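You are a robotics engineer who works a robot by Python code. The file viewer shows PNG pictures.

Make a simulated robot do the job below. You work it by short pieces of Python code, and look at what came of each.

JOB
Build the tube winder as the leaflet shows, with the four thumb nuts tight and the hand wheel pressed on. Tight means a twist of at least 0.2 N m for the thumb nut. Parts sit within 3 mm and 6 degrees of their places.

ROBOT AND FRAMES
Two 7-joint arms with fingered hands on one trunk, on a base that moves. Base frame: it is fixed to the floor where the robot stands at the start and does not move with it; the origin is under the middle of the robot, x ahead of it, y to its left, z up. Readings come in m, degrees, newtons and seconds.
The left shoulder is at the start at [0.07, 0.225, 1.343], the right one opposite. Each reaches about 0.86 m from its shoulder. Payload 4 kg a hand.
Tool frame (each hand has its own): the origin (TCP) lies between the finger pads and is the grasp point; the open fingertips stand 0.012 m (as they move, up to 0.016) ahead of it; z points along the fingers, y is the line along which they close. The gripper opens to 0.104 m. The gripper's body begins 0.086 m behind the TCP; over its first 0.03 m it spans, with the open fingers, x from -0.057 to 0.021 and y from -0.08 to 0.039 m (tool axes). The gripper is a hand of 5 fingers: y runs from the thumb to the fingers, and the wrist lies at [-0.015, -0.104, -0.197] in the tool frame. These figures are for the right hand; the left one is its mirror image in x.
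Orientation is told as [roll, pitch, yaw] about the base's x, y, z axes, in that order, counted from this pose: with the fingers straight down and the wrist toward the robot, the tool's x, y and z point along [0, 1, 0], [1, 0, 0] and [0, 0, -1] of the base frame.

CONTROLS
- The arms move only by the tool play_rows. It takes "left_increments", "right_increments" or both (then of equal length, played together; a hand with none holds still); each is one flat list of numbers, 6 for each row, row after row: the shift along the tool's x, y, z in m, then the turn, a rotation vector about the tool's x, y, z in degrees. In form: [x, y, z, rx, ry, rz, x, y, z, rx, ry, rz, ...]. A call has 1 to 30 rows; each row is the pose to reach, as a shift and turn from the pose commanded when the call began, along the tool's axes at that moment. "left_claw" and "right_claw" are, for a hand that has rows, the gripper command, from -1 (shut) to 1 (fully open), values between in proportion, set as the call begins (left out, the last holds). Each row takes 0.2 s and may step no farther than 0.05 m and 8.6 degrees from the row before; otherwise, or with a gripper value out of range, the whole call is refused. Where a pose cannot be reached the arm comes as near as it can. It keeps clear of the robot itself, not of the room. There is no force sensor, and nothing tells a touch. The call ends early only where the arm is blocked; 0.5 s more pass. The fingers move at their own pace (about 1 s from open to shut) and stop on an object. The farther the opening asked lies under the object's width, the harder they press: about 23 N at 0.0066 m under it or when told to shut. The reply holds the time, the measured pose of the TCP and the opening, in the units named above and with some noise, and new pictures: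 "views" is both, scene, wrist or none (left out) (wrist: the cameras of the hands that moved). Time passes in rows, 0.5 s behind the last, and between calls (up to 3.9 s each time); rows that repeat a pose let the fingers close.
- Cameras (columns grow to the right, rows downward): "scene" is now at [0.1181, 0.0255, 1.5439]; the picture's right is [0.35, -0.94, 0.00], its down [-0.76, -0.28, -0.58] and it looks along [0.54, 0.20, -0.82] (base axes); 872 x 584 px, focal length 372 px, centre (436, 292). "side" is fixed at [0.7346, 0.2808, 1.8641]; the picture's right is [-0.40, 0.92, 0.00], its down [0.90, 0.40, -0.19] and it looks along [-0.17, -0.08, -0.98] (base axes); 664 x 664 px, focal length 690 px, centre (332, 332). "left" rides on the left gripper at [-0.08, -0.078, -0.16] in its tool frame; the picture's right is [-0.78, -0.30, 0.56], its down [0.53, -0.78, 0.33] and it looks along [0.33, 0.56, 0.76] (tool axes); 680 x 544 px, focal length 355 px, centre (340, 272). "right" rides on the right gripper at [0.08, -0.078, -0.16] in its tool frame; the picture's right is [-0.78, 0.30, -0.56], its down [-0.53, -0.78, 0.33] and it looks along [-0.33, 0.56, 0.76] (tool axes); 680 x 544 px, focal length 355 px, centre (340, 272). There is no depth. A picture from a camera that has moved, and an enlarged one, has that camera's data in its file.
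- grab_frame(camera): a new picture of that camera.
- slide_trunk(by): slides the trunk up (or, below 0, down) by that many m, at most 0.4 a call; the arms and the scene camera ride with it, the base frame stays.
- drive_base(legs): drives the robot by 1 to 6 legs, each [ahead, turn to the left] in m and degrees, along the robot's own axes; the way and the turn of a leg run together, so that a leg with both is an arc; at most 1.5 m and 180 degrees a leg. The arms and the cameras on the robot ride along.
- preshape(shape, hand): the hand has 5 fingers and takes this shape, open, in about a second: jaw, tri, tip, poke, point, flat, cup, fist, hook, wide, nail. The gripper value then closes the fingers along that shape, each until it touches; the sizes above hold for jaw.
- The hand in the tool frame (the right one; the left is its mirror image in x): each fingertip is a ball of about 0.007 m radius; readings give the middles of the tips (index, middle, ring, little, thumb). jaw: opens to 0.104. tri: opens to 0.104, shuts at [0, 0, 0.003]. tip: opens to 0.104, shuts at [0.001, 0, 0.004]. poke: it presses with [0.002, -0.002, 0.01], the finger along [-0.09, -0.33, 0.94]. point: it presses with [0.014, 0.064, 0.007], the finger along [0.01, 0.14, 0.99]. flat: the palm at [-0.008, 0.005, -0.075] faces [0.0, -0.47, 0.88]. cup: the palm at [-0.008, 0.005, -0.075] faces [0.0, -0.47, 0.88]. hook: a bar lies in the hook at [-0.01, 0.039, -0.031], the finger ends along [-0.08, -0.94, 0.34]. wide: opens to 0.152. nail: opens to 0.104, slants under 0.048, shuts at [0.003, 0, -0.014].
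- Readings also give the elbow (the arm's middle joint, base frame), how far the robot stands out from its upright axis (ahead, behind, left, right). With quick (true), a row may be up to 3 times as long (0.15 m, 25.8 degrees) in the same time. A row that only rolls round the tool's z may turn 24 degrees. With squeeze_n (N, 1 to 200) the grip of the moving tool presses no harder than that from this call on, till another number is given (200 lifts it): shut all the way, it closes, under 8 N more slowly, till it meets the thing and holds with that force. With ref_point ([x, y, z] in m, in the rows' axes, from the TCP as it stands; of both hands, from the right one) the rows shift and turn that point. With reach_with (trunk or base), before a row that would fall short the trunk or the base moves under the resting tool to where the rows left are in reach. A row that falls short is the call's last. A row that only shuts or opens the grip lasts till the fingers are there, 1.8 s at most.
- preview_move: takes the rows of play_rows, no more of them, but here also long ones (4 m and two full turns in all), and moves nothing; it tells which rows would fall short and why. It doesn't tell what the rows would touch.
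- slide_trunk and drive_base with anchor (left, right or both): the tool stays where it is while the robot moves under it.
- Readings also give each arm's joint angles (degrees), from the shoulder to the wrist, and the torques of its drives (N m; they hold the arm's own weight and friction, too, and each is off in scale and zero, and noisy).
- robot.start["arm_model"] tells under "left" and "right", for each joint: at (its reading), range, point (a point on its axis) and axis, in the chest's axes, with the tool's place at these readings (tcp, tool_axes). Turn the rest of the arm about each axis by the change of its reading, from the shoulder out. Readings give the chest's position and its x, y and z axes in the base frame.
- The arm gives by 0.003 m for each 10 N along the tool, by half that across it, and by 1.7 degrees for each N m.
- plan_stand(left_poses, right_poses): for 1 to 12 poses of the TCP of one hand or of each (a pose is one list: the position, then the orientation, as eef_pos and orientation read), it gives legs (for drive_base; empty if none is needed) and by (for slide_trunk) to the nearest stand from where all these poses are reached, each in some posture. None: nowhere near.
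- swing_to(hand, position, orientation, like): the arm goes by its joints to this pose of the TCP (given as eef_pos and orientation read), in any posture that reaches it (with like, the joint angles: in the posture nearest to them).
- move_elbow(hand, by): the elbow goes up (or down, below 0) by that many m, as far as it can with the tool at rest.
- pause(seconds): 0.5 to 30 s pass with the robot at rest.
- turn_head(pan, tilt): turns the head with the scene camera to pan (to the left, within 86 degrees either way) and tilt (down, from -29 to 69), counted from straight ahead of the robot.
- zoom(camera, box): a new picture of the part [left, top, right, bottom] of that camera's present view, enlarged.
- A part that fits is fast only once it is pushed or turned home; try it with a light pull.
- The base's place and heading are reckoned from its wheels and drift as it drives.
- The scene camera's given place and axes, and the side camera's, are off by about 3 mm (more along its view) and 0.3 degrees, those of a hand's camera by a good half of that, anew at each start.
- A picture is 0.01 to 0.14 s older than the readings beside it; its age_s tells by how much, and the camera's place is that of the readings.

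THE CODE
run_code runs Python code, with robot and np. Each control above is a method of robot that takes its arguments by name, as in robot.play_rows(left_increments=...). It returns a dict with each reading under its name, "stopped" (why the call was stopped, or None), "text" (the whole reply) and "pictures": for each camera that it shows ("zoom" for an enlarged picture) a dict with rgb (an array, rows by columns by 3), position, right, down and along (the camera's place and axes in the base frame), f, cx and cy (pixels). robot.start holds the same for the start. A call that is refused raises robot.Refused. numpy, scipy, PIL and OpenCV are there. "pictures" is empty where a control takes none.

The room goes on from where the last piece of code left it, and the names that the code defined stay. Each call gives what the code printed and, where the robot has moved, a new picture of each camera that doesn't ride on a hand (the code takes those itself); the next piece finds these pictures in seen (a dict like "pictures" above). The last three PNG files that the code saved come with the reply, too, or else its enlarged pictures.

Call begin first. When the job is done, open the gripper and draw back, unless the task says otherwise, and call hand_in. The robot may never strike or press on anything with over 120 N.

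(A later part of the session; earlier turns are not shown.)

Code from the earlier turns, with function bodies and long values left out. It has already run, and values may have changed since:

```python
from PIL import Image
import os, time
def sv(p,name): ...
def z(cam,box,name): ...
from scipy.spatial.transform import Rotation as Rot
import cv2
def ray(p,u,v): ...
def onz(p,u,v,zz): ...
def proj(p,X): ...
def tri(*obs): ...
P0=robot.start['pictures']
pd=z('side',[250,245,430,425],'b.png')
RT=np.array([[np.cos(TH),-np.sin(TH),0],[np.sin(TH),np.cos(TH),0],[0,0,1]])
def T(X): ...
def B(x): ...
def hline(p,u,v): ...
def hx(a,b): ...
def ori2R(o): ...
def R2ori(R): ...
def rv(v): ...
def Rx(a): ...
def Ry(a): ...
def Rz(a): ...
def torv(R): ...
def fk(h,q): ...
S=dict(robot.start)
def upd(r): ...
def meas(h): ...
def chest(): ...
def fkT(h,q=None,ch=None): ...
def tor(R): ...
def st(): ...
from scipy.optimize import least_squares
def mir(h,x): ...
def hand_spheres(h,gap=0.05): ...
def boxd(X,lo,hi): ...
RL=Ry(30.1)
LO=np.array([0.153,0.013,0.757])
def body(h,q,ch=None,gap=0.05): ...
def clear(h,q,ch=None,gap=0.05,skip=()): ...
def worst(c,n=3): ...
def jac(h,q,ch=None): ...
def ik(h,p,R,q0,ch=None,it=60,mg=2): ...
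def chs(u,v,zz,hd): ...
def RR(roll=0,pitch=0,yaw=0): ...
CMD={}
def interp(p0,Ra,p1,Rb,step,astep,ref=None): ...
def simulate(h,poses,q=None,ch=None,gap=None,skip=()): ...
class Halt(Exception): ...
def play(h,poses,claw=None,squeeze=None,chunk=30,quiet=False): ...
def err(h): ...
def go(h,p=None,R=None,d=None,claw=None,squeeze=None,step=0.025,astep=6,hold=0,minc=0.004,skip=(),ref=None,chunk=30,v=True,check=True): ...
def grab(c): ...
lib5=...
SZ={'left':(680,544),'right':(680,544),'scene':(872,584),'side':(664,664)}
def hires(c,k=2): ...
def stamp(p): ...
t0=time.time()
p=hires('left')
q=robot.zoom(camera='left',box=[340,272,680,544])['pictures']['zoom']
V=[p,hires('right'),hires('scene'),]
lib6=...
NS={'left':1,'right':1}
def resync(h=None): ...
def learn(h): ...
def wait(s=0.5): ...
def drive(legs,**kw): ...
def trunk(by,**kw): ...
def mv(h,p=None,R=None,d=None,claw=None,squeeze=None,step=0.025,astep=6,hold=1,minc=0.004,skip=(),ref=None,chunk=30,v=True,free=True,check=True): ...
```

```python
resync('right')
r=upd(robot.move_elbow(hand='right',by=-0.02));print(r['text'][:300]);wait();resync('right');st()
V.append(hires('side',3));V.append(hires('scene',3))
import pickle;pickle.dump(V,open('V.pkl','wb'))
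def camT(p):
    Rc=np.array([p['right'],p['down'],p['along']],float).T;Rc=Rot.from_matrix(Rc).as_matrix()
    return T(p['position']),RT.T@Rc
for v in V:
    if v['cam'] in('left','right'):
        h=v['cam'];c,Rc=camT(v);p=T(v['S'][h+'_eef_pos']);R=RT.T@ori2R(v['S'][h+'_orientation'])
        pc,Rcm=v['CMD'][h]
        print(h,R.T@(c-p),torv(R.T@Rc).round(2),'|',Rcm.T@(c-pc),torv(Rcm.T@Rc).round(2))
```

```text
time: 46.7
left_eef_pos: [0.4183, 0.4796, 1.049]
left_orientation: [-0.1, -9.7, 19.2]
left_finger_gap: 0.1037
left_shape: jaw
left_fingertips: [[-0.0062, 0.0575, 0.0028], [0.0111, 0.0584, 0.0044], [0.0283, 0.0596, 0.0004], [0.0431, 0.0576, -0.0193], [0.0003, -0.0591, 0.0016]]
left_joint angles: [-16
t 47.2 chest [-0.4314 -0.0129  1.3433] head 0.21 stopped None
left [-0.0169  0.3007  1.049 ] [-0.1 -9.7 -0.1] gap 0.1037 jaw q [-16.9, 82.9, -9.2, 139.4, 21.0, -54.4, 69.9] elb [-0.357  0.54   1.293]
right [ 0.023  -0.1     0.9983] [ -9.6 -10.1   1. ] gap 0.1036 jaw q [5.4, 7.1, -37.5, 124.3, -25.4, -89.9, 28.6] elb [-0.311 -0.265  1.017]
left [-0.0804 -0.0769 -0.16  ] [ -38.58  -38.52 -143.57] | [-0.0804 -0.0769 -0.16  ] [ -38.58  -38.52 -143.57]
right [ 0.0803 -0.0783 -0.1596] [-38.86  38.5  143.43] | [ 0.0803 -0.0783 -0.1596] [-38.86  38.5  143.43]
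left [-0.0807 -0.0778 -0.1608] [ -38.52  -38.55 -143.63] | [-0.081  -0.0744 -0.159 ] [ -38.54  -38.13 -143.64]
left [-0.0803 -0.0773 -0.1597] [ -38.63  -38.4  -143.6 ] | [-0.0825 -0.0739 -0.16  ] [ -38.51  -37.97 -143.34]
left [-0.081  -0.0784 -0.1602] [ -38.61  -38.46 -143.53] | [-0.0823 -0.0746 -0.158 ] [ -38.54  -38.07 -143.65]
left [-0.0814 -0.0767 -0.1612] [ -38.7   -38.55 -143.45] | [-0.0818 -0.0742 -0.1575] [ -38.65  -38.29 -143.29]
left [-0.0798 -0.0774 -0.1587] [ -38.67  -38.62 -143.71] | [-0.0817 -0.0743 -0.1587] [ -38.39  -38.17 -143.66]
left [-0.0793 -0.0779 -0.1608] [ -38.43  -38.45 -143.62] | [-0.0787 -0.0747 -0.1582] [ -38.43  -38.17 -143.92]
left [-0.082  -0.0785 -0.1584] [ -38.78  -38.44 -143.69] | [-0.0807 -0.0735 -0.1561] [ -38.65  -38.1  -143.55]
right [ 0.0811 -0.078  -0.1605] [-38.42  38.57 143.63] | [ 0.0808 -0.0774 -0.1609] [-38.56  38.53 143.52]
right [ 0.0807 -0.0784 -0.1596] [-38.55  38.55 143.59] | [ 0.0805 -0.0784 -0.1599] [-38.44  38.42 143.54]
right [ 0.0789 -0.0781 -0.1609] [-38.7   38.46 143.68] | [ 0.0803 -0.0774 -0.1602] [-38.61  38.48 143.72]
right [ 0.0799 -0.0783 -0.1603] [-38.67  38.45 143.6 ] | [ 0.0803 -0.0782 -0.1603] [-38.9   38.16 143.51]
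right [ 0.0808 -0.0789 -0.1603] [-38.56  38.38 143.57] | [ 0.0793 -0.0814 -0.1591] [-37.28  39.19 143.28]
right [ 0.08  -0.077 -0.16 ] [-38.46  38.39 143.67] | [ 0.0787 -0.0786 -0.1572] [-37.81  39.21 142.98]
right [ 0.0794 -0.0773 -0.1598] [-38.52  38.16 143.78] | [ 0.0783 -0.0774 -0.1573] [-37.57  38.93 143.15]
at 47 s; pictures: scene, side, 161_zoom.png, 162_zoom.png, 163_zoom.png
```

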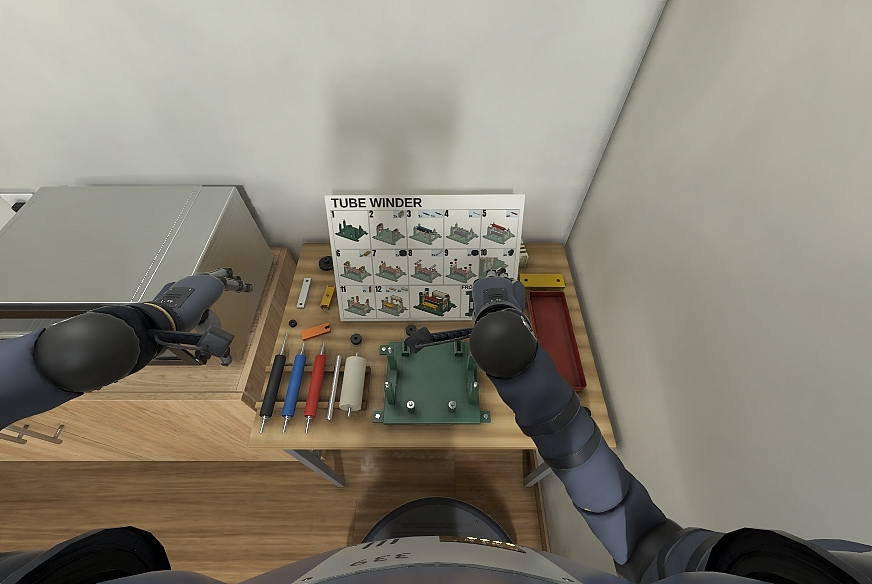

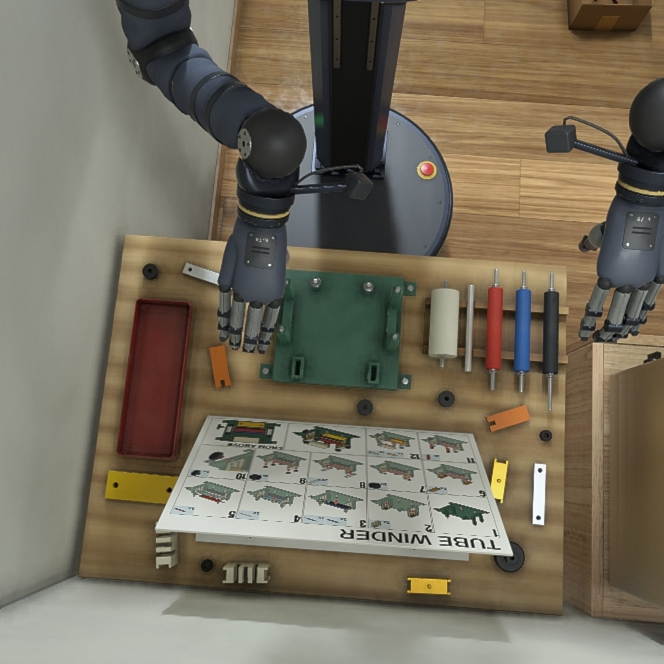

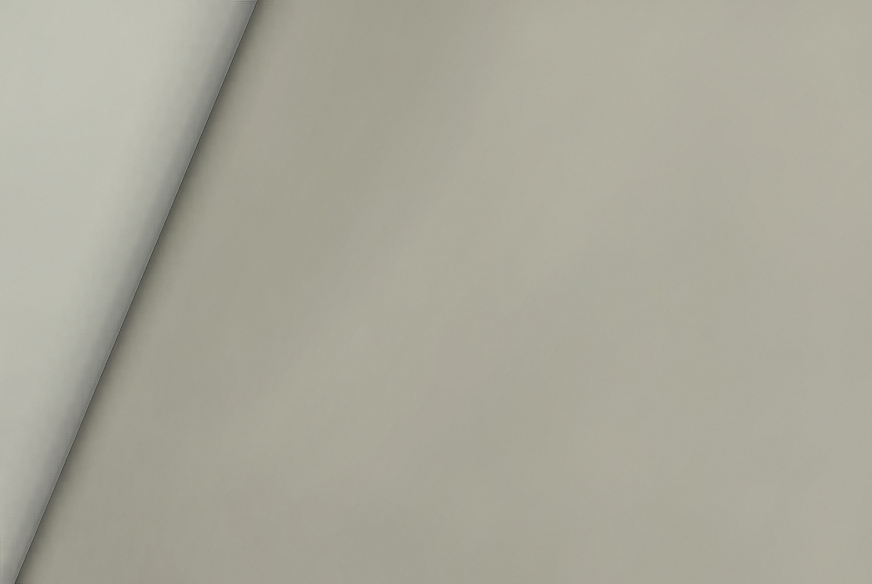

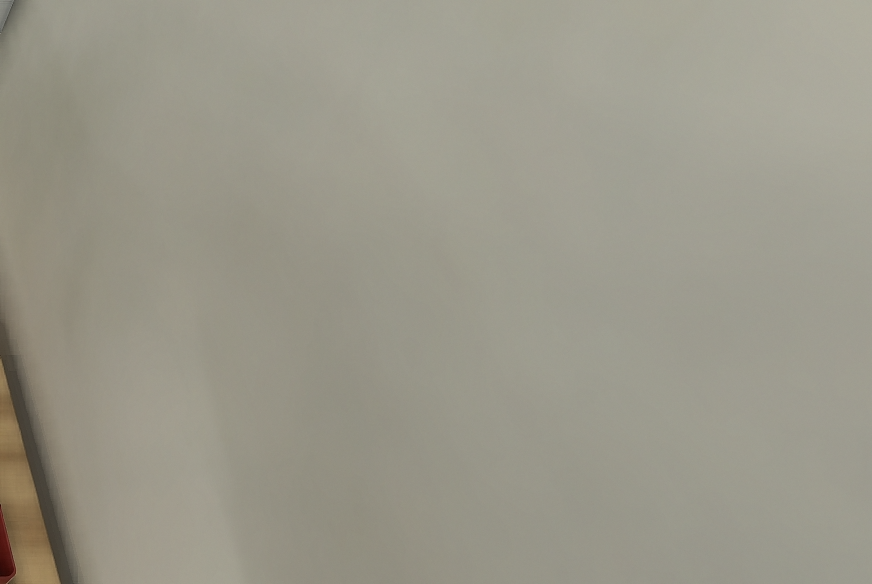

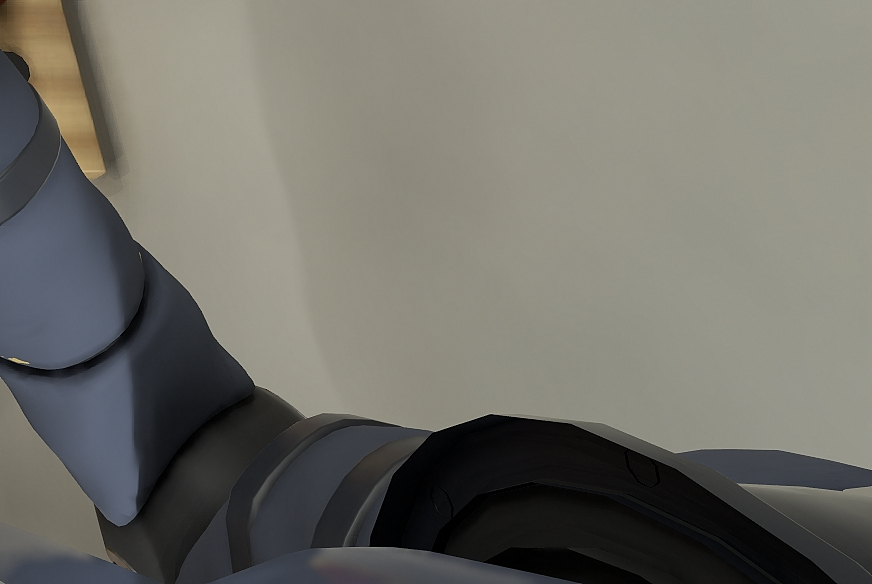

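```python
MN={'right':(np.array([0.08,-0.078,-0.16]),rv([-38.55,38.5,143.6])),'left':(np.array([-0.08,-0.078,-0.16]),rv([-38.55,-38.5,-143.6]))}
def toolfromcam(v):
    h=v['cam'];c,Rc=camT(v);R=Rc@MN[h][1].T;return c-R@MN[h][0],R
for v in V:
    if v['cam'] in MN:
        h=v['cam'];p,R=toolfromcam(v);pc,Rcm=v['CMD'][h]
        print(h,((p-pc)*1000).round(1),torv(R@Rcm.T).round(2),'| meas-cam',((T(v['S'][h+'_eef_pos'])-p)*1000).round(1))
# rectify onto leaflet plane
def projT(c,Rc,f,cx,cy,X):
    d=(np.array(X)-c)@Rc;return np.stack([cx+f*d[...,0]/d[...,2],cy+f*d[...,1]/d[...,2]],-1)
RES=0.0004
def leafX(i,j): # pixel (col,row) -> 3D
    i=np.array(i,float);j=np.array(j,float)
    return LO+np.stack([0*i,0.225-i*RES,0.32-j*RES],-1)@RL.T
def rect(v,cam=None):
    c,Rc=cam or camT(v);J,I=np.mgrid[0:840,0:1130];X=leafX(I,J);uv=projT(c,Rc,v['f'],v['cx'],v['cy'],X)-0.5
    return cv2.remap(v['rgb'],uv[...,0].astype('f4'),uv[...,1].astype('f4'),cv2.INTER_LINEAR)
RC=[rect(v) for v in V]
Image.fromarray(RC[-1]).save('a.png')
```

```text
left [ 1.2 -0.3  0. ] [ 0.03 -0.02 -0.02] | meas-cam [-1.2  0.3 -0. ]
right [-0.1 -0.3  0. ] [-0.25 -0.06  0.04] | meas-cam [ 0.1  0.3 -0. ]
left [ 3.1 -0.8  0.1] [0.05 0.27 0.04] | meas-cam [ 0.1  0.8 -0.9]
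left [ 3.9 -0.9  0.7] [ 0.07  0.5  -0.05] | meas-cam [-0.6 -0.2  0. ]
left [ 3.7 -1.1 -0.8] [-0.06  0.31 -0.02] | meas-cam [ 0.1  0.9 -0.3]
left [ 4.6 -0.8  0.3] [ 0.29  0.19 -0.07] | meas-cam [-0.7  1.  -2.2]
left [3.8 0.8 0.1] [-0.2   0.18  0.  ] | meas-cam [-0.6 -1.2  0.4]
left [ 3.4  0.2 -0.8] [-0.12  0.32  0.14] | meas-cam [ 0.2 -0.6 -0.6]
left [ 5.1 -1.6 -1.3] [ 0.2   0.24 -0.  ] | meas-cam [0.2 1.9 1.1]
right [0.5 0.8 1.1] [-0.05 -0.02  0.06] | meas-cam [-0.  -1.4 -0.4]
right [-0.2  0.7 -0.5] [0.03 0.1  0.09] | meas-cam [-0.1 -0.6  0.6]
right [ 0.4 -0.1  0.4] [ 0.04  0.   -0.12] | meas-cam [ 1.1  1.3 -0.7]
right [-1.  -0.5  0.1] [-0.22  0.21 -0.2 ] | meas-cam [ 0.6  0.2 -0.1]
right [ 0.7  2.2 -2.6] [ 0.29 -0.3   1.04] | meas-cam [ 0.5 -1.2  0.4]
right [ 1.7  1.3 -2.5] [ 0.28 -0.29  0.87] | meas-cam [-0.6 -0.2  0. ]
right [ 2.4  0.2 -3. ] [0.38 0.05 0.85] | meas-cam [0.1 0.9 0.4]
at 47 s; pictures: a.png
```

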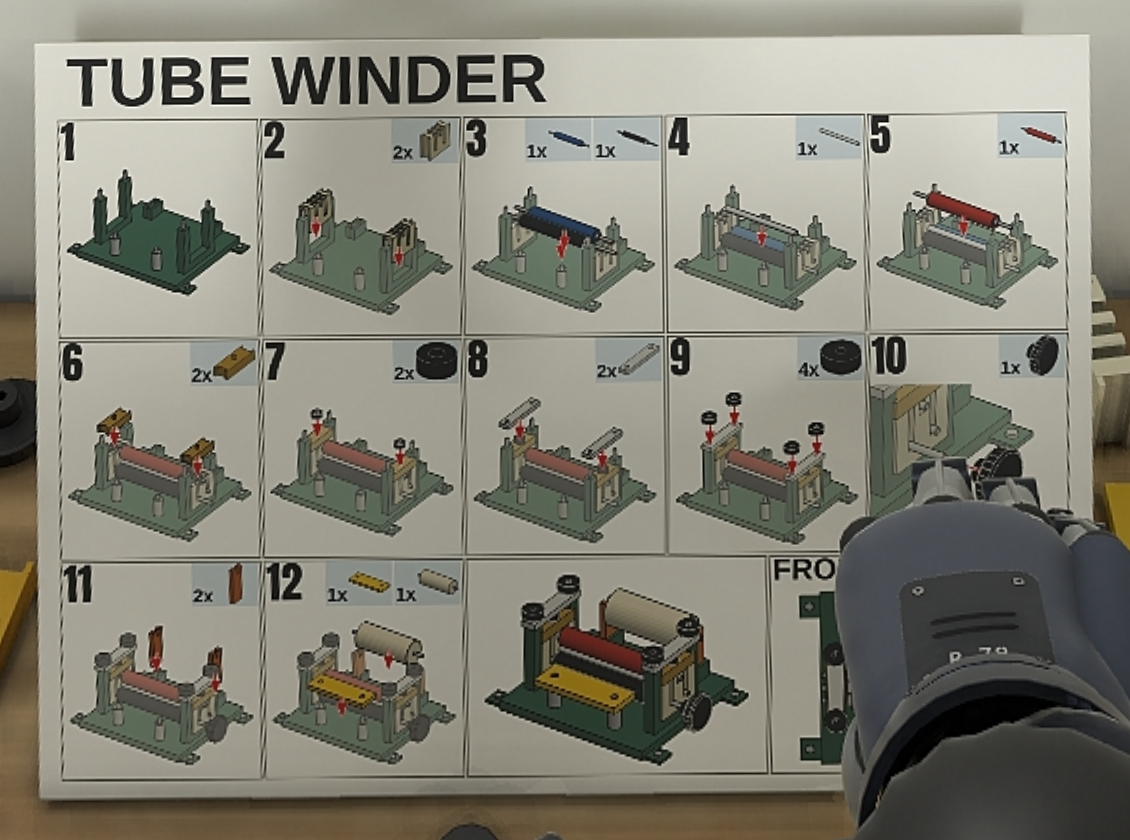

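```python
V[-2]=hires('side',4);V[-1]=hires('scene',4)
RC=[rect(v) for v in V]
def gry(im): 
    g=cv2.cvtColor(im,cv2.COLOR_RGB2GRAY).astype('f4');return cv2.GaussianBlur(g,(0,0),1.5)-cv2.GaussianBlur(g,(0,0),12)
# reference: scene view, with the part hidden by the hand taken from the side view
G=[gry(x) for x in RC]
ref=G[-2];mask=np.zeros(ref.shape,np.uint8);mask[75:765,75:1060]=1
cs=cv2.goodFeaturesToTrack(ref,110,0.02,55,mask=mask,blockSize=25)[:,0].round().astype(int)
def match(g,tpl,i,j,sr=30):
    hw=tpl.shape[0]//2;y0,x0=max(0,j-hw-sr),max(0,i-hw-sr);w=g[y0:j+hw+sr+1,x0:i+hw+sr+1]
    if w.std()<1e-3:return None
    m=cv2.matchTemplate(w,tpl,cv2.TM_CCOEFF_NORMED);b,a=np.unravel_index(m.argmax(),m.shape)
    if a in(0,m.shape[1]-1) or b in(0,m.shape[0]-1):return None
    dx=(m[b,a-1]-m[b,a+1])/(2*(m[b,a-1]-2*m[b,a]+m[b,a+1]));dy=(m[b-1,a]-m[b+1,a])/(2*(m[b-1,a]-2*m[b,a]+m[b+1,a]))
    return x0+a+hw+dx,y0+b+hw+dy,m[b,a]
HW=24;OBS=[]
for vi,v in enumerate(V):
    c,Rc=camT(v);n=0
    for k,(i,j) in enumerate(cs):
        m=match(G[vi],ref[j-HW:j+HW+1,i-HW:i+HW+1],i,j)
        if m and m[2]>0.9:
            uv=projT(c,Rc,v['f'],v['cx'],v['cy'],leafX(m[0],m[1]));OBS.append((vi,k,*uv));n+=1
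    print(vi,v['cam'],n,end='; ')
OBS=np.array(OBS);nv=len(V);npt=len(cs)
X0=leafX(cs[:,0],cs[:,1]);C0=[camT(v) for v in V]
def unpack(x):
    return {'left':x[:6],'right':x[6:12],'scene':x[12:18]},x[18:18+6*nv].reshape(nv,6),X0+x[18+6*nv:].reshape(npt,3)*1e-3
def applyd(c,Rc,d): return c+Rc@(d[:3]*1e-3),Rc@rv(d[3:])
def resid(x):
    mo,dv,X=unpack(x);out=[]
    for vi,v in enumerate(V):
        c,Rc=applyd(*C0[vi],dv[vi]);o=OBS[OBS[:,0]==vi]
        out.append(((projT(c,Rc,v['f'],v['cx'],v['cy'],X[o[:,1].astype(int)])-o[:,2:])/0.4).ravel())
        if v['cam']=='side': out.append(dv[vi]/[4,4,6,.3,.3,.3])
        else: out.append((dv[vi]-mo[v['cam']])/[.7,.7,.7,.12,.12,.12])
    out+=[mo['left']/[2,2,3,.2,.2,.2],mo['right']/[2,2,3,.2,.2,.2],mo['scene']/[3,3,5,.3,.3,.3],((X-X0)/0.05).ravel()]
    return np.concatenate(out)
sol=least_squares(resid,np.zeros(18+6*nv+3*npt),loss='soft_l1',f_scale=2.0,max_nfev=30)
mo,dv,XL=unpack(sol.x);print();print(mo);print(np.median(np.abs(sol.fun))*0.4)
for vi,v in enumerate(V):print(v['cam'],(dv[vi]-mo.get(v['cam'],0)).round(2))
n_=np.linalg.svd(XL-XL.mean(0));print(n_[1]/np.sqrt(npt),n_[2][2],XL.mean(0)-X0.mean(0))
Image.new('RGB',(8,8)).save('a.png')
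```

```text
0 left 58; 1 right 85; 2 scene 90; 3 left 63; 4 left 35; 5 left 53; 6 left 65; 7 left 19; 8 left 88; 9 left 84; 10 right 94; 11 right 72; 12 right 88; 13 right 88; 14 right 56; 15 right 72; 16 right 82; 17 side 104; 18 scene 92; 
{'left': array([ 0.4764,  0.5051,  1.2548, -0.0578,  0.05  , -0.0383]), 'right': array([-1.7282, -0.5323,  2.2402, -0.1693, -0.126 ,  0.0251]), 'scene': array([ 1.2806, -1.2378,  1.5896,  0.0792, -0.2907,  0.0907])}
0.06495856849851256
left [ 0.39  0.89  0.11  0.12 -0.09 -0.08]
right [ 0.29  0.36  0.1   0.05 -0.16  0.08]
scene [-0.03 -0.07 -0.05  0.01 -0.02  0.  ]
left [ 0.49 -0.06  0.04 -0.13 -0.17  0.01]
left [ 0.32 -0.54  0.58 -0.13 -0.03  0.07]
left [-2.63  0.87  1.2   0.16  0.22  0.06]
left [ 0.6   0.68 -0.96 -0.13 -0.01 -0.04]
left [ 0.33 -1.06 -0.44  0.05  0.12  0.06]
left [ 0.36 -0.72  0.13  0.02  0.03 -0.06]
left [-1.7  -0.01 -0.47  0.01 -0.02 -0.03]
right [ 0.15  0.37  0.11 -0.06 -0.06 -0.04]
right [ 0.02  0.34 -0.51 -0.01  0.07  0.04]
right [ 0.    0.68  0.2   0.01 -0.01 -0.02]
right [-0.38 -0.17  0.47  0.01  0.02  0.03]
right [ 0.09 -0.58  1.22 -0.05  0.1  -0.11]
right [ 0.7  -0.15 -0.61  0.04 -0.14 -0.01]
right [-1.41 -1.1  -0.7  -0.04  0.12  0.03]
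side [-2.82  2.18  0.85  0.05  0.01 -0.13]
scene [ 0.09 -0.    0.08  0.   -0.02  0.01]
[0.114  0.0804 0.0001] [ 0.8651  0.0109 -0.5014] [ 0.0012 -0.0024  0.0051]
at 47 s; pictures: a.png
```

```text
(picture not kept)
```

```python
lib7=r'''
MO=mo;SIDE=applyd(*C0[17],dv[17])
# exact leaflet frame + templates
_c=XL.mean(0);_n=np.linalg.svd(XL-_c)[2][2];_n*=np.sign(_n[0]);_y=np.cross([0,0,1.],_n);_y/=np.linalg.norm(_y);_z=np.cross(_n,_y)
LC=_c;LR=np.array([_n,_y,_z]).T
def leafP(i,j): return LC+np.stack([0*np.array(i,float),(565-np.array(i,float))*RES,(420-np.array(j,float))*RES],-1)@LR.T
_J,_I=np.mgrid[0:840,0:1130];_XG=leafP(_I,_J)
def rect2(v,cam):
    d=(_XG-cam[0])@cam[1];uv=projT(*cam,v['f'],v['cx'],v['cy'],_XG)-0.5;uv[d[...,2]<0.02]=-100
    return cv2.remap(v['rgb'],uv[...,0].astype('f4'),uv[...,1].astype('f4'),cv2.INTER_LINEAR)
REF=gry(rect2(V[17],SIDE));_m=np.zeros(REF.shape,np.uint8);_m[70:770,75:1060]=1
CS=cv2.goodFeaturesToTrack(REF,130,0.02,50,mask=_m,blockSize=25)[:,0].round().astype(int);CX=leafP(CS[:,0],CS[:,1])
def campose(p):
    if p['cam']=='side':return SIDE
    return applyd(*camT(p),MO[p['cam']])
def locate(v,sr=30,prior=(1.5,.25),thr=0.85):
    c0=campose(v);cam=c0;n=0
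    for it in range(2):
        g=gry(rect2(v,cam));ob=[];xs=[]
        for (i,j),X in zip(CS,CX):
            m=match(g,REF[j-HW:j+HW+1,i-HW:i+HW+1],i,j,sr if it==0 else 8)
            if m and m[2]>thr: ob.append(projT(*cam,v['f'],v['cx'],v['cy'],leafP(m[0],m[1])));xs.append(X)
        n=len(ob)
        if n<5:return c0,n,np.zeros(6),0
        ob=np.array(ob);xs=np.array(xs)
        f=lambda d:np.r_[((projT(*applyd(*c0,d),v['f'],v['cx'],v['cy'],xs)-ob)/0.3).ravel(),d[:3]/prior[0],d[3:]/prior[1]]
        s=least_squares(f,np.zeros(6),loss='soft_l1',f_scale=1.5);cam=applyd(*c0,s.x)
    return cam,n,s.x,np.median(np.abs(s.fun[:-6]))*0.3
POSE={}
def loc(c,v=True,**kw):
    if c=='side':return SIDE
    p=hires(c,2) if c=='scene' else stamp(dict(grab(c),cam=c))
    cam,n,d,e=locate(p,**kw);POSE[c]=(np.array(p['position']).copy(),np.array(p['along']).copy(),cam)
    if v:print('loc',c,'n',n,'d',d.round(2),'res',round(e,2))
    return cam
def setpose(p,c):
    p['cam']=c
    if c in POSE and np.allclose(POSE[c][0],p['position'],atol=2e-4) and np.allclose(POSE[c][1],p['along'],atol=3e-4):p['T']=POSE[c][2]
    else:p['T']=campose(p)
    return stamp(p)
def full(c): return setpose(dict(grab(c)),c)
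def pj(p,X): return projT(*p['T'],p['f'],p['cx'],p['cy'],X)
def look(c,X,size=0.1,name=None):
    g=full(c);u,v=pj(g,X);dist=(np.array(X)-g['T'][0])@g['T'][1][:,2];w,hh=SZ[c]
    s=min(max(size*g['f']/dist,hh/8),hh);sw=s*w/hh
    u=np.clip(u,sw/2,w-sw/2);v=np.clip(v,s/2,hh-s/2)
    p=setpose(dict(robot.zoom(camera=c,box=[int(round(x)) for x in(u-sw/2,v-s/2,u+sw/2,v+s/2)])['pictures']['zoom']),c)
    if name:sv(p,name)
    return p
def rayT(p,u,v):
    c,Rc=p['T'];d=Rc@np.array([(u-p['cx'])/p['f'],(v-p['cy'])/p['f'],1]);return c,d/np.linalg.norm(d)
def atz(p,u,v,zz,ax=2):
    o,d=rayT(p,u,v);return o+d*(zz-o[ax])/d[ax]
def tr(*obs):
    A=np.zeros((3,3));b=np.zeros(3);rs=[]
    for p,u,v in obs:
        o,d=rayT(p,u,v);M=np.eye(3)-np.outer(d,d);A+=M;b+=M@o;rs.append((o,M))
    X=np.linalg.solve(A,b);return X,[round(float(np.linalg.norm(M@(X-o)))*1000,1) for o,M in rs]
'''
exec(lib7)
for c in('left','right','scene'):loc(c)
pa=look('side',[0,0.03,0.8],0.22,'a.png')
pb=look('scene',[0,0.0,0.8],0.22,'b.png')
pc=look('right',[0,0.02,0.8],0.25,'c.png')
```

```text
loc left n 59 d [-0.82 -0.26  0.9   0.   -0.09  0.01] res 0.03
loc right n 83 d [ 0.14  0.54 -0.04  0.2  -0.11 -0.  ] res 0.03
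loc scene n 102 d [-0.05  0.02 -0.01  0.   -0.01  0.01] res 0.04
at 47 s; pictures: a.png, b.png, c.png
```

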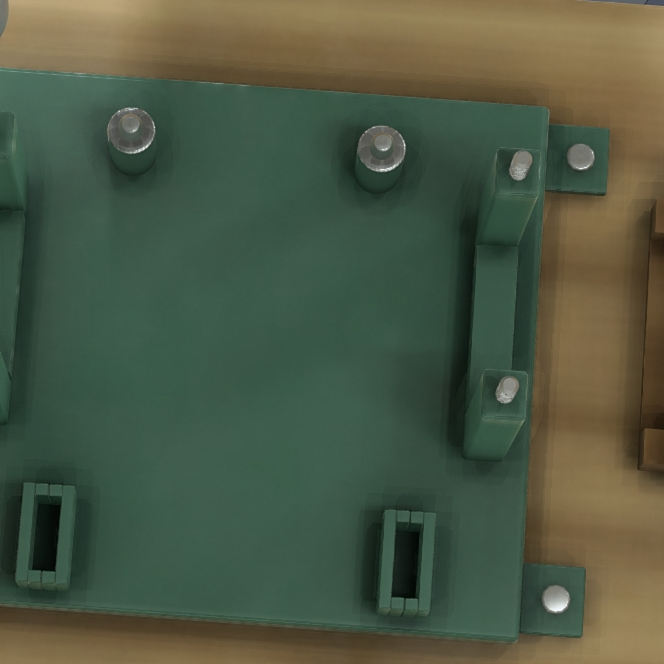

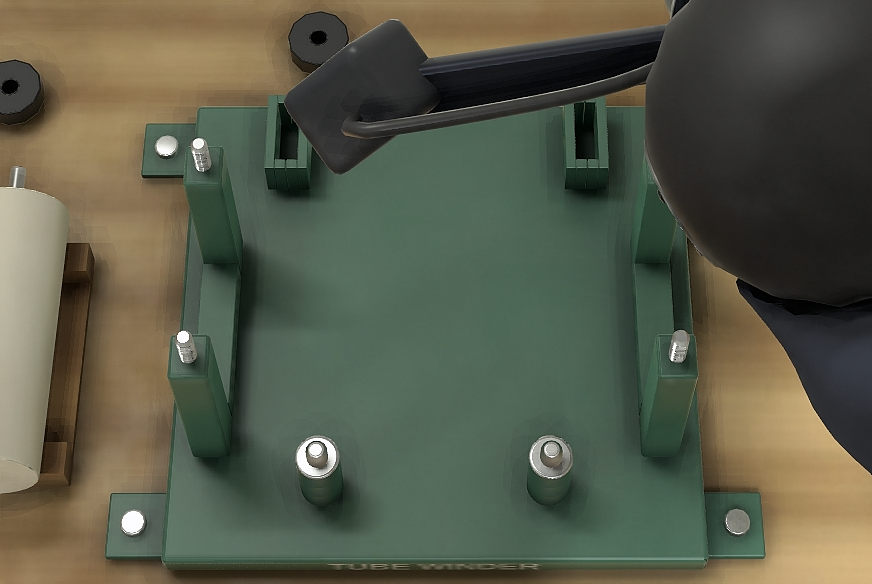

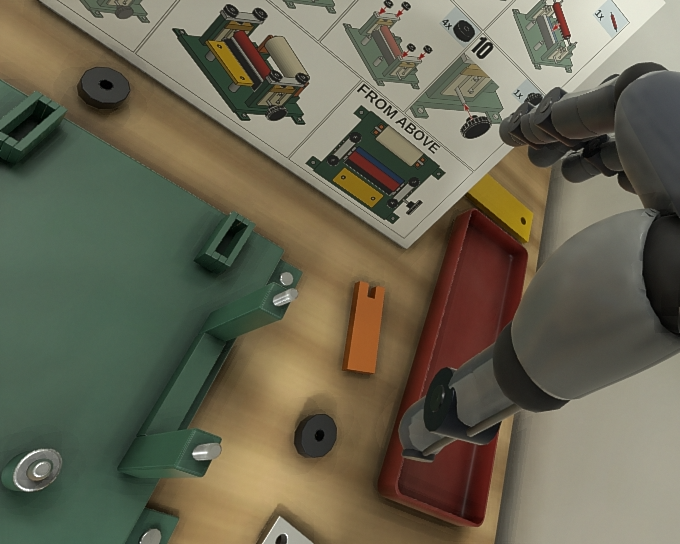

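```python
pd['cam']='side';pd['T']=SIDE
F={'studFL':[(pa,522,160),(pb,183,337)],'studBL':[(pa,508,386),(pb,199,144)],'pinL':[(pa,383,143),(pb,316,448)],'pinR':[(pa,130,122),(pb,551,448),(pc,41,469)],
'boltFL':[(pa,581,157),(pb,133,521)],'boltBL':[(pa,556,599),(pb,166,145)],'studFR':[(pd,130,130),(pb,682,337),(pc,214,451)],'studBR':[(pd,114,304),(pc,292,295)],
'boltFR':[(pd,89,122),(pb,738,521),(pc,150,538)],'boltBR':[(pd,57,464),(pc,286,278)],
'plateFL':[(pa,549,107),(pb,163,560)],'plateBL':[(pa,518,640),(pb,198,107)],'postFL_fo':[(pa,541,150),(pb,168,377)],'postFL_bi':[(pa,496,193),(pb,211,336)],
'sillL_bi':[(pa,468,418),(pb,240,265)],'sockL_bo':[(pa,428,615),(pb,268,96)],'sockL_fo':[(pa,435,513),(pb,264,168)],'sockL_fi':[(pa,383,510),(pb,309,168)],'sockR_fo':[(pa,23,482),(pb,608,168)],'sockR_fi':[(pa,76,486),(pb,565,168)],
'tabFL':[(pa,610,128),(pb,106,558)]}
for k,o in F.items():
    X,e=tr(*o);print(k,(X*1000).round(1),e)
Image.new('RGB',(8,8)).save('a.png')
```

```text
studFL [-44.9  84.2 870.8] [0.1, 0.1]
studBL [ 27.1  84.3 870.6] [0.1, 0.1]
pinL [-62.7  42.3 811.3] [0.1, 0.1]
pinR [-62.8 -41.3 812.2] [0.4, 0.1, 0.4]
boltFL [-75.2 112.4 766.2] [0.1, 0.1]
boltBL [ 78.5 113.1 766. ] [0.1, 0.1]
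studFR [-44.4 -83.8 870.4] [0.1, 0.3, 0.3]
studBR [ 27.1 -83.5 869.5] [0.2, 0.2]
boltFR [ -74.1 -111.5  764.8] [0.7, 0.3, 0.9]
boltBR [  79.6 -110.6  764.6] [0.6, 0.6]
plateFL [-90.7  99.6 771.2] [0.4, 0.4]
plateBL [ 93.8 100.8 770.3] [0.1, 0.1]
postFL_fo [-52.8  90.9 854.7] [0.2, 0.2]
postFL_bi [-37.9  77.5 853.8] [0.3, 0.3]
sillL_bi [ 21.2  78.4 776.9] [0.4, 0.4]
sockL_bo [ 89.9  69.6 787.7] [0.4, 0.4]
sockL_fo [ 56.3  69.3 790.7] [0.2, 0.2]
sockL_fi [ 56.6  51.8 790.1] [0.1, 0.1]
sockR_fo [ 56.8 -67.4 790.2] [0.3, 0.3]
sockR_fi [ 56.8 -50.  790.2] [0.0, 0.0]
tabFL [-87.5 122.  762. ] [0.3, 0.3]
at 47 s; pictures: a.png
```

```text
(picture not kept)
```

```python
s0=dict(P0['side'],T=SIDE);s1=full('side')
X=atz(s0,351,150,-0.571,0);print('disc',X)
for uv in [(313,173),(386,177)]:print(atz(s1,*uv,X[2]))
c1=full('scene');c0=dict(P0['scene'],cam='scene');c0['T']=campose(c0)
for uv in [(343,487),(527,487)]:print('foot',atz(c1,*uv,0))
pa=look('side',[0.37,-0.165,0.79],0.2,'a.png')
pb=look('scene',[0.33,-0.25,0.79],0.2,'b.png')
pc=look('scene',[-0.1,0,0.1],1.0,'c.png')
```

```text
disc [-0.571  -0.0074  0.222 ]
[-0.501  -0.0986  0.222 ]
[-0.505   0.0864  0.222 ]
foot [-0.1086  0.3405  0.    ]
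foot [-0.1058 -0.3415  0.    ]
at 47 s; pictures: a.png, b.png, c.png
```

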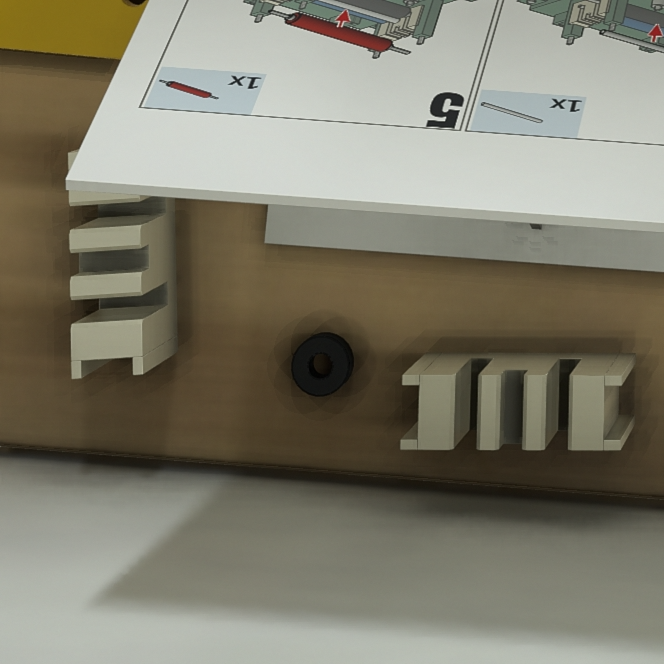

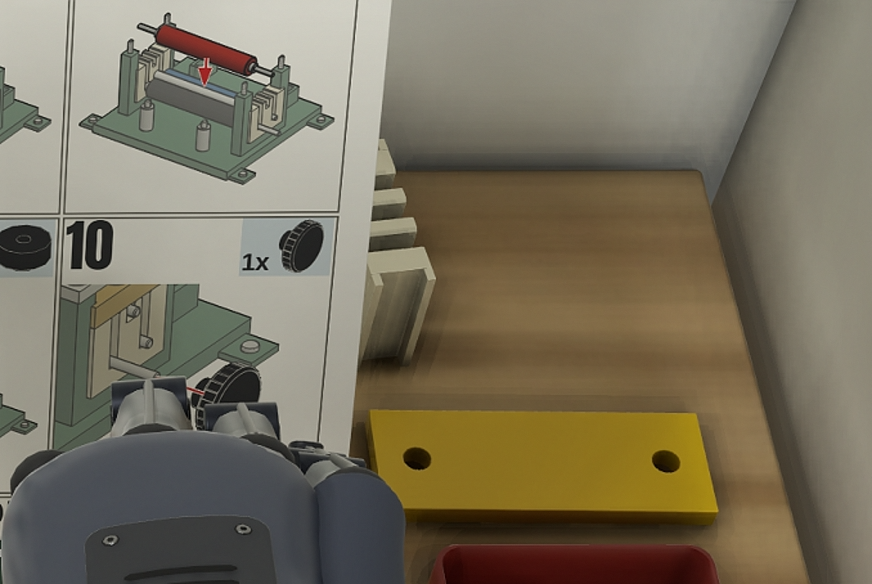

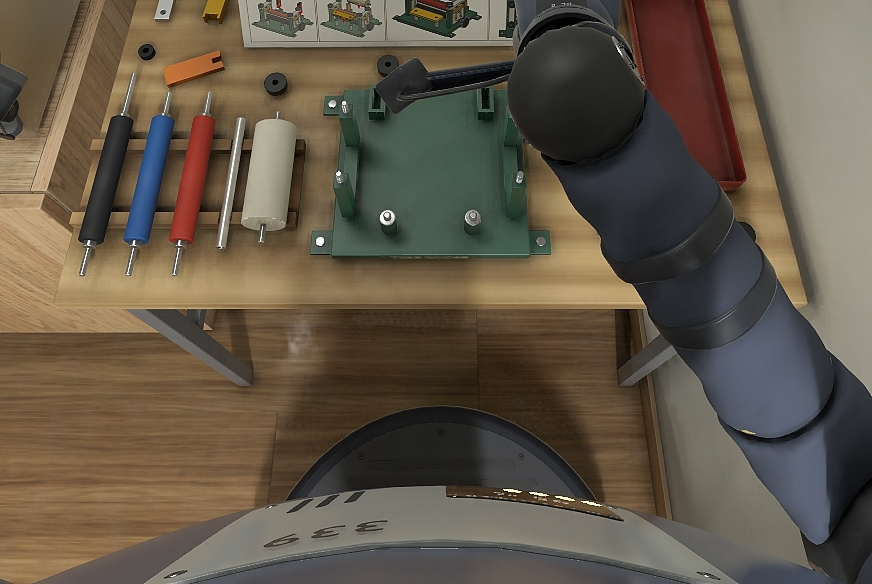

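```python
mv('right',[-0.08,-0.13,1.0],RR(0,0,0),chunk=3,minc=0.02)
mv('left',[0.0,0.12,1.02],RR(0,-10,-40))
def claw(h,c,squeeze=None,n=1):
    r=play(h,[CMD[h]]*n,c,squeeze);return S[h+'_finger_gap']
def shape(h,s):
    r=upd(robot.preshape(shape=s,hand=h));return r
TIPS={}
for s in('jaw','tri','tip','nail'):
    shape('left',s)
    for c in(1,0.5,0,-0.25,-0.5,-0.75,-1):
        claw('left',c,n=3);TIPS[s,c]=(S['left_finger_gap'],np.array(S['left_fingertips']));print(s,c,S['left_finger_gap'],(np.array(S['left_fingertips'])*1000).round().astype(int).tolist())
shape('left','tri');claw('left',-0.4,n=3)
def overlay(p,h,name):
    im=np.ascontiguousarray(p['rgb']).copy();X,r,n=body(h,S[h+'_joint angles'],gap=S[h+'_finger_gap'])
    for x,rr in zip(X,r):
        d=(x-p['T'][0])@p['T'][1][:,2]
        if d>0.05:cv2.circle(im,tuple(int(a) for a in pj(p,x)),int(rr*p['f']/d),(255,255,0),1)
    Image.fromarray(im).save(name)
pt=CMD['left'][0]+CMD['left'][1]@[0,-0.04,-0.09]
overlay(look('scene',pt,0.35),'left','a.png');overlay(look('side',pt,0.35),'left','b.png');overlay(look('right',pt,0.35),'left','c.png')
```

```text
NOT MOVED from row 3 ik 0.0004 [(0.017, 'rwall', 'up6'), (0.121, 'postR', 'hand16')] [ -6.  16. -33. 142. -12. -98.  33.]
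Traceback (most recent call last):
  File "code22", line 2, in <module>
    mv('right',[-0.08,-0.13,1.0],RR(0,0,0),chunk=3,minc=0.02)
    ~~^^^^^^^^^^^^^^^^^^^^^^^^^^^^^^^^^^^^^^^^^^^^^^^^^^^^^^^
Halt: check
at 48 s; pictures: scene, side
```

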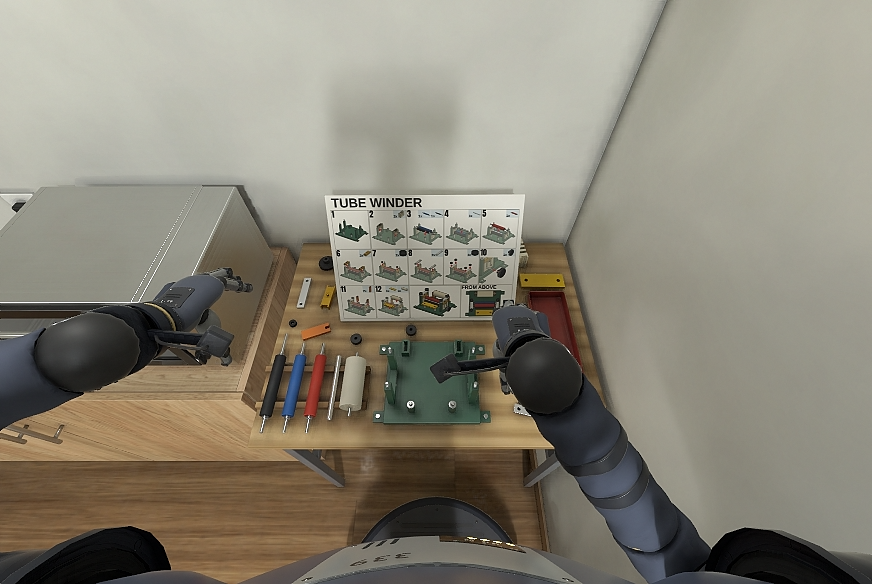

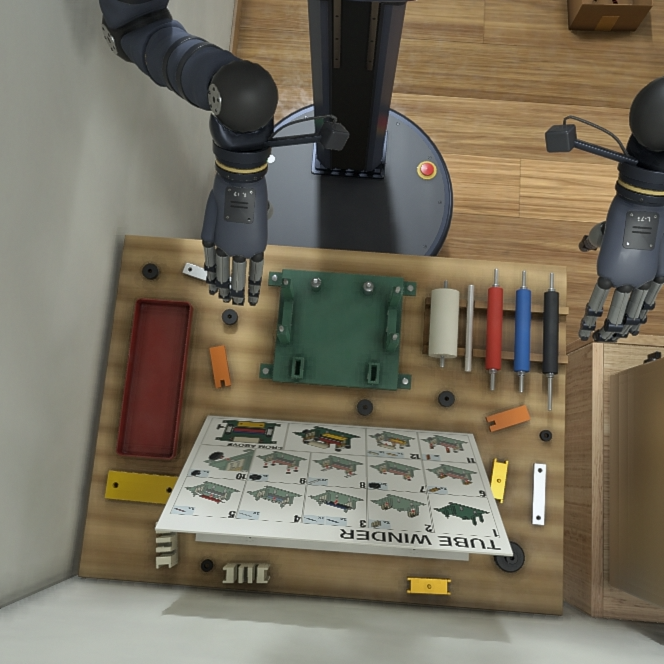

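```python
mv('left',[0.0,0.14,1.02],RR(0,-10,-40))
def claw(h,c,squeeze=None,n=1):
    r=play(h,[CMD[h]]*n,c,squeeze);return S[h+'_finger_gap']
def shape(h,s):
    r=upd(robot.preshape(shape=s,hand=h));return r
TIPS={}
for s in('jaw','tri','tip','nail'):
    shape('left',s)
    for c in(1,0.5,0,-0.25,-0.5,-0.75,-1):
        claw('left',c,n=3);TIPS[s,c]=(S['left_finger_gap'],np.array(S['left_fingertips']));print(s,c,S['left_finger_gap'],(np.array(S['left_fingertips'])*1000).round().astype(int).tolist())
shape('left','tri');claw('left',-0.4,n=3)
def overlay(p,h,name):
    im=np.ascontiguousarray(p['rgb']).copy();X,r,n=body(h,S[h+'_joint angles'],gap=S[h+'_finger_gap'])
    for x,rr in zip(X,r):
        d=(x-p['T'][0])@p['T'][1][:,2]
        if d>0.05:cv2.circle(im,tuple(int(a) for a in pj(p,x)),int(rr*p['f']/d),(255,255,0),1)
    Image.fromarray(im).save(name)
pt=CMD['left'][0]+CMD['left'][1]@[0,-0.04,-0.09]
overlay(look('scene',pt,0.35),'left','a.png');overlay(look('side',pt,0.35),'left','b.png');overlay(look('right',pt,0.35),'left','c.png');st()
```

```text
left [0.0002 0.1398 1.0197] [ -0.1  -9.9 -40. ] err [ 0.3 -0.5 -0.6] [ 0.05  0.22 -0.02] gap 0.1037 q [ 18  56 -39 130  41 -53  18] [(0.147, 'postL', 'hand16'), (0.208, 'leaf', 'hand22')]
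jaw 1 0.1037 [[-6, 58, 3], [11, 58, 4], [28, 60, 0], [43, 58, -19], [0, -59, 2]]
jaw 0.5 0.0791 [[-6, 45, 4], [11, 46, 4], [27, 47, 0], [42, 47, -14], [0, -46, 3]]
jaw 0 0.0513 [[-6, 33, 4], [12, 33, 4], [27, 34, 0], [42, 35, -12], [0, -33, 3]]
jaw -0.25 0.0387 [[-6, 26, 4], [11, 27, 4], [27, 27, 0], [42, 29, -12], [1, -27, 3]]
jaw -0.5 0.0254 [[-6, 20, 4], [12, 20, 4], [26, 21, -1], [43, 24, -13], [0, -21, 3]]
jaw -0.75 0.0108 [[-6, 14, 4], [10, 14, 4], [27, 14, 0], [44, 16, -12], [0, -14, 4]]
jaw -1 0.0 [[-7, 5, 6], [11, 3, 4], [28, 3, 0], [43, 7, -12], [2, 3, 1]]
tri 1 0.0984 [[-10, 58, 3], [8, 59, 4], [25, -8, -55], [36, -8, -62], [0, -60, 2]]
tri 0.5 0.0799 [[-9, 46, 4], [7, 46, 4], [25, -8, -56], [37, -8, -62], [0, -46, 2]]
tri 0 0.0521 [[-10, 32, 5], [9, 33, 4], [25, -8, -55], [36, -8, -62], [0, -34, 3]]
tri -0.25 0.0367 [[-9, 27, 4], [8, 26, 4], [25, -8, -55], [38, -8, -63], [-1, -28, 3]]
tri -0.5 0.0253 [[-9, 20, 4], [8, 20, 4], [25, -8, -55], [35, -8, -62], [0, -20, 3]]
tri -0.75 0.0155 [[-8, 15, 4], [9, 15, 4], [25, -8, -55], [35, -8, -62], [1, -14, 2]]
tri -1 0.0001 [[-5, 4, 4], [7, 0, 3], [25, -6, -60], [36, -7, -66], [0, -3, 2]]
tip 1 0.0948 [[0, 55, 3], [9, -4, -47], [24, -8, -56], [35, -8, -62], [-1, -59, 2]]
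tip 0.5 0.0787 [[0, 45, 4], [9, -4, -47], [24, -8, -55], [35, -8, -62], [0, -47, 3]]
tip 0 0.0518 [[0, 33, 4], [9, -4, -47], [24, -8, -55], [35, -8, -62], [0, -34, 3]]
tip -0.25 0.037 [[0, 26, 4], [9, -4, -47], [24, -8, -55], [35, -8, -62], [0, -27, 3]]
tip -0.5 0.0222 [[0, 21, 4], [9, -4, -47], [24, -8, -55], [36, -8, -61], [0, -20, 2]]
tip -0.75 0.0119 [[0, 14, 4], [9, -4, -47], [25, -7, -56], [37, -8, -62], [0, -13, 3]]
tip -1 0.0 [[-2, 2, 4], [9, -4, -53], [25, -7, -60], [36, -8, -66], [3, -5, 1]]
nail 1 0.0911 [[0, 59, 2], [9, -3, -47], [24, -7, -55], [36, -8, -62], [-1, -61, 1]]
nail 0.5 0.0763 [[0, 46, 4], [9, -3, -47], [24, -7, -55], [36, -8, -62], [0, -47, 3]]
nail 0 0.0525 [[0, 32, -10], [8, -5, -48], [25, -7, -56], [36, -8, -62], [0, -33, -12]]
nail -0.25 0.0382 [[-2, 26, -13], [9, -4, -47], [25, -7, -55], [37, -8, -62], [-1, -26, -15]]
nail -0.5 0.0265 [[-2, 20, -14], [9, -4, -47], [24, -8, -56], [37, -8, -62], [-2, -21, -15]]
nail -0.75 0.0127 [[-3, 14, -14], [9, -4, -47], [25, -7, -55], [36, -8, -61], [-3, -16, -15]]
nail -1 0.0 [[-4, 2, -13], [9, -4, -51], [24, -7, -60], [36, -7, -65], [-2, -7, -15]]
t 93.9 chest [-0.4305 -0.0125  1.3431] head 0.21 stopped None
left [-0.0012  0.1389  1.0185] [ -0.2  -9.8 -39.9] gap 0.0288 tri q [17.7, 56.2, -39.3, 130.6, 41.2, -53.1, 18.2] elb [-0.287  0.48   1.162]
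right [-0.0395 -0.1177  0.9983] [-4.  -4.2  0. ] gap 0.1036 jaw q [0.1, 13.6, -36.8, 135.5, -17.4, -96.3, 32.9] elb [-0.343 -0.305  1.018]
at 94 s; pictures: scene, side, a.png, b.png, c.png
```

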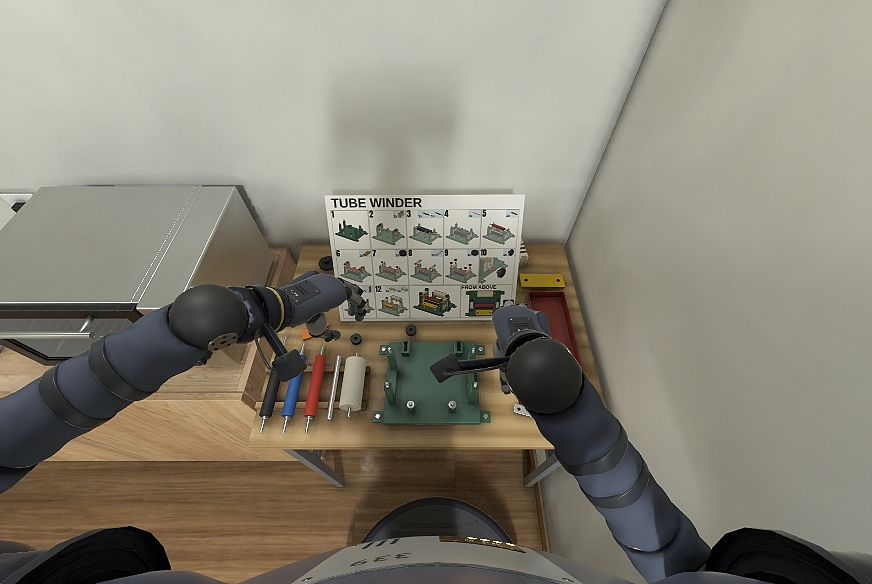

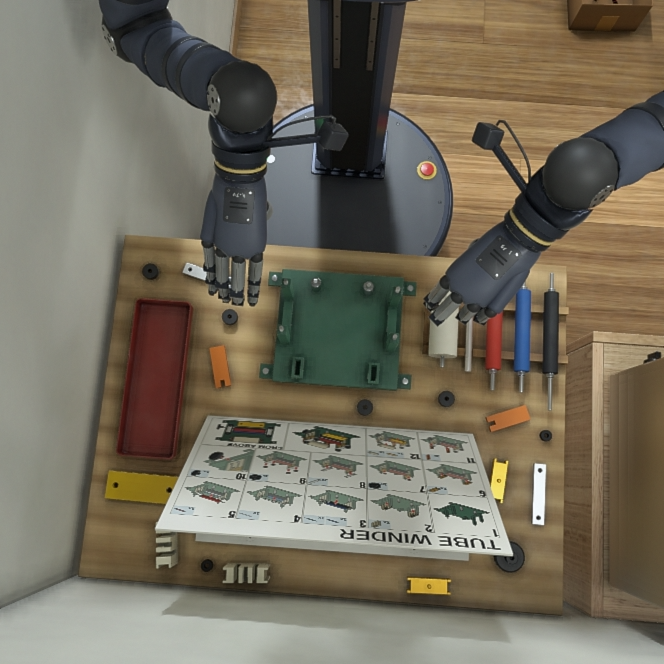

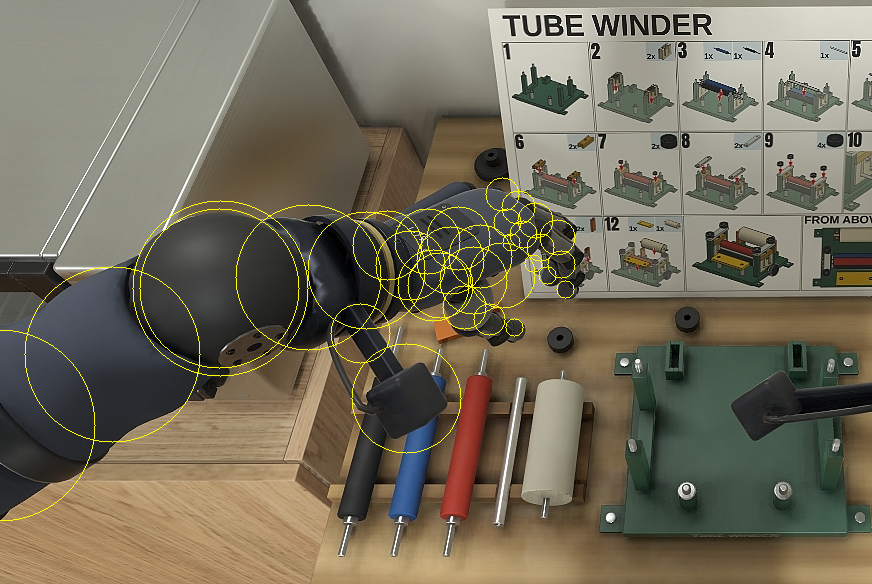

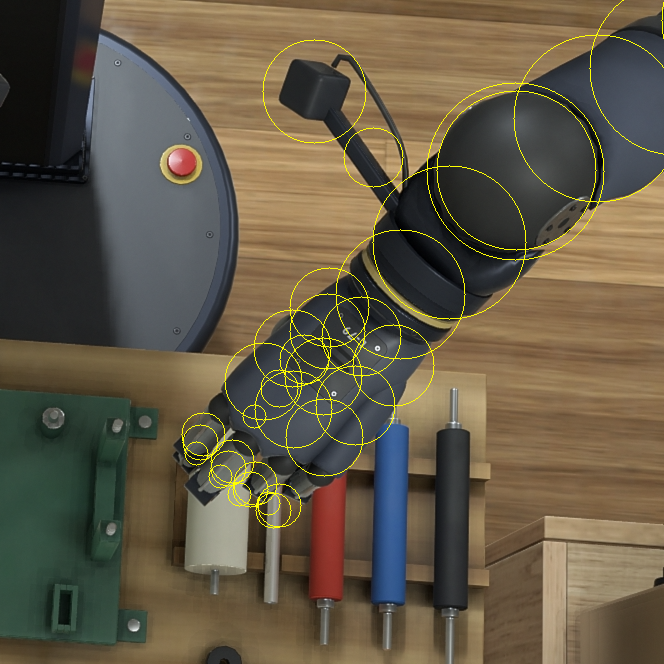

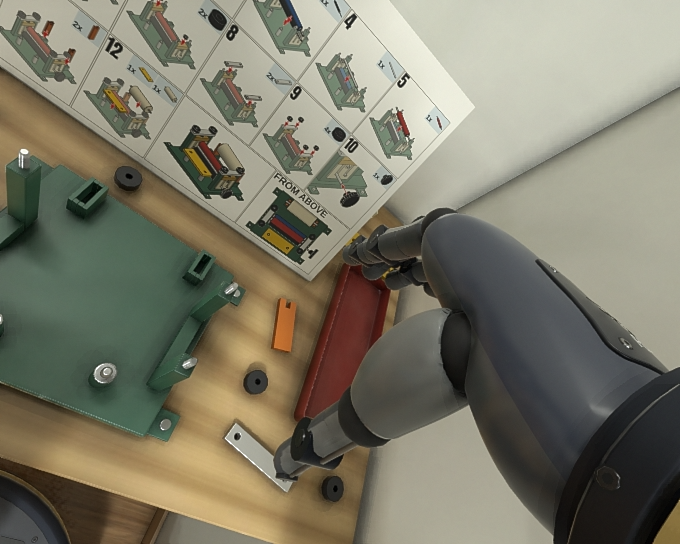

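```python
def frame(y,zz):
    zz=np.array(zz,float);zz/=np.linalg.norm(zz);y=np.array(y,float);y-=zz*(y@zz);y/=np.linalg.norm(y);return np.array([np.cross(y,zz),y,zz]).T
Rs=frame([0.87,0.5,0],[0.5,-0.87,0.0])
mv('left',[0.1,0.06,1.08],Rs)
def profile(h,cam,ax=0):
    pt=CMD[h][0]+CMD[h][1]@[0,0,-0.05];p=look(cam,pt,0.2);pp,R=CMD[h]
    J,I=np.mgrid[0:600,0:540];X=pp+np.stack([0*I,-0.09+I/3000,-0.17+J/3000],-1)@R.T;uv=pj(p,X)-0.5
    im=cv2.remap(p['rgb'],uv[...,0].astype('f4'),uv[...,1].astype('f4'),cv2.INTER_LINEAR)
    for y in np.arange(-0.08,0.09,0.02):
        for zz in np.arange(-0.16,0.03,0.02):cv2.drawMarker(im,(int((y+.09)*3000),int((zz+.17)*3000)),(255,255,0) if abs(y)+abs(zz)>1e-6 else (255,0,0),cv2.MARKER_CROSS,6)
    return im
ims=[profile('left','side')]
claw('left',0.4,n=2);ims.append(profile('left','side'))
shape('left','nail');claw('left',-0.4,n=2);ims.append(profile('left','side'))
Image.fromarray(np.hstack(ims)).save('a.png')
```

```text
left [0.0998 0.0603 1.0796] [-89.9   0.   29.9] err [-0.7  1.  -1.3] [0.12 0.19 0.01] gap 0.0292 q [ -8   7 -12 112  42 -16  55] [(0.153, 'postL', 'hand8'), (0.165, 'leaf', 'hand24')]
at 102 s; pictures: scene, side, a.png
```

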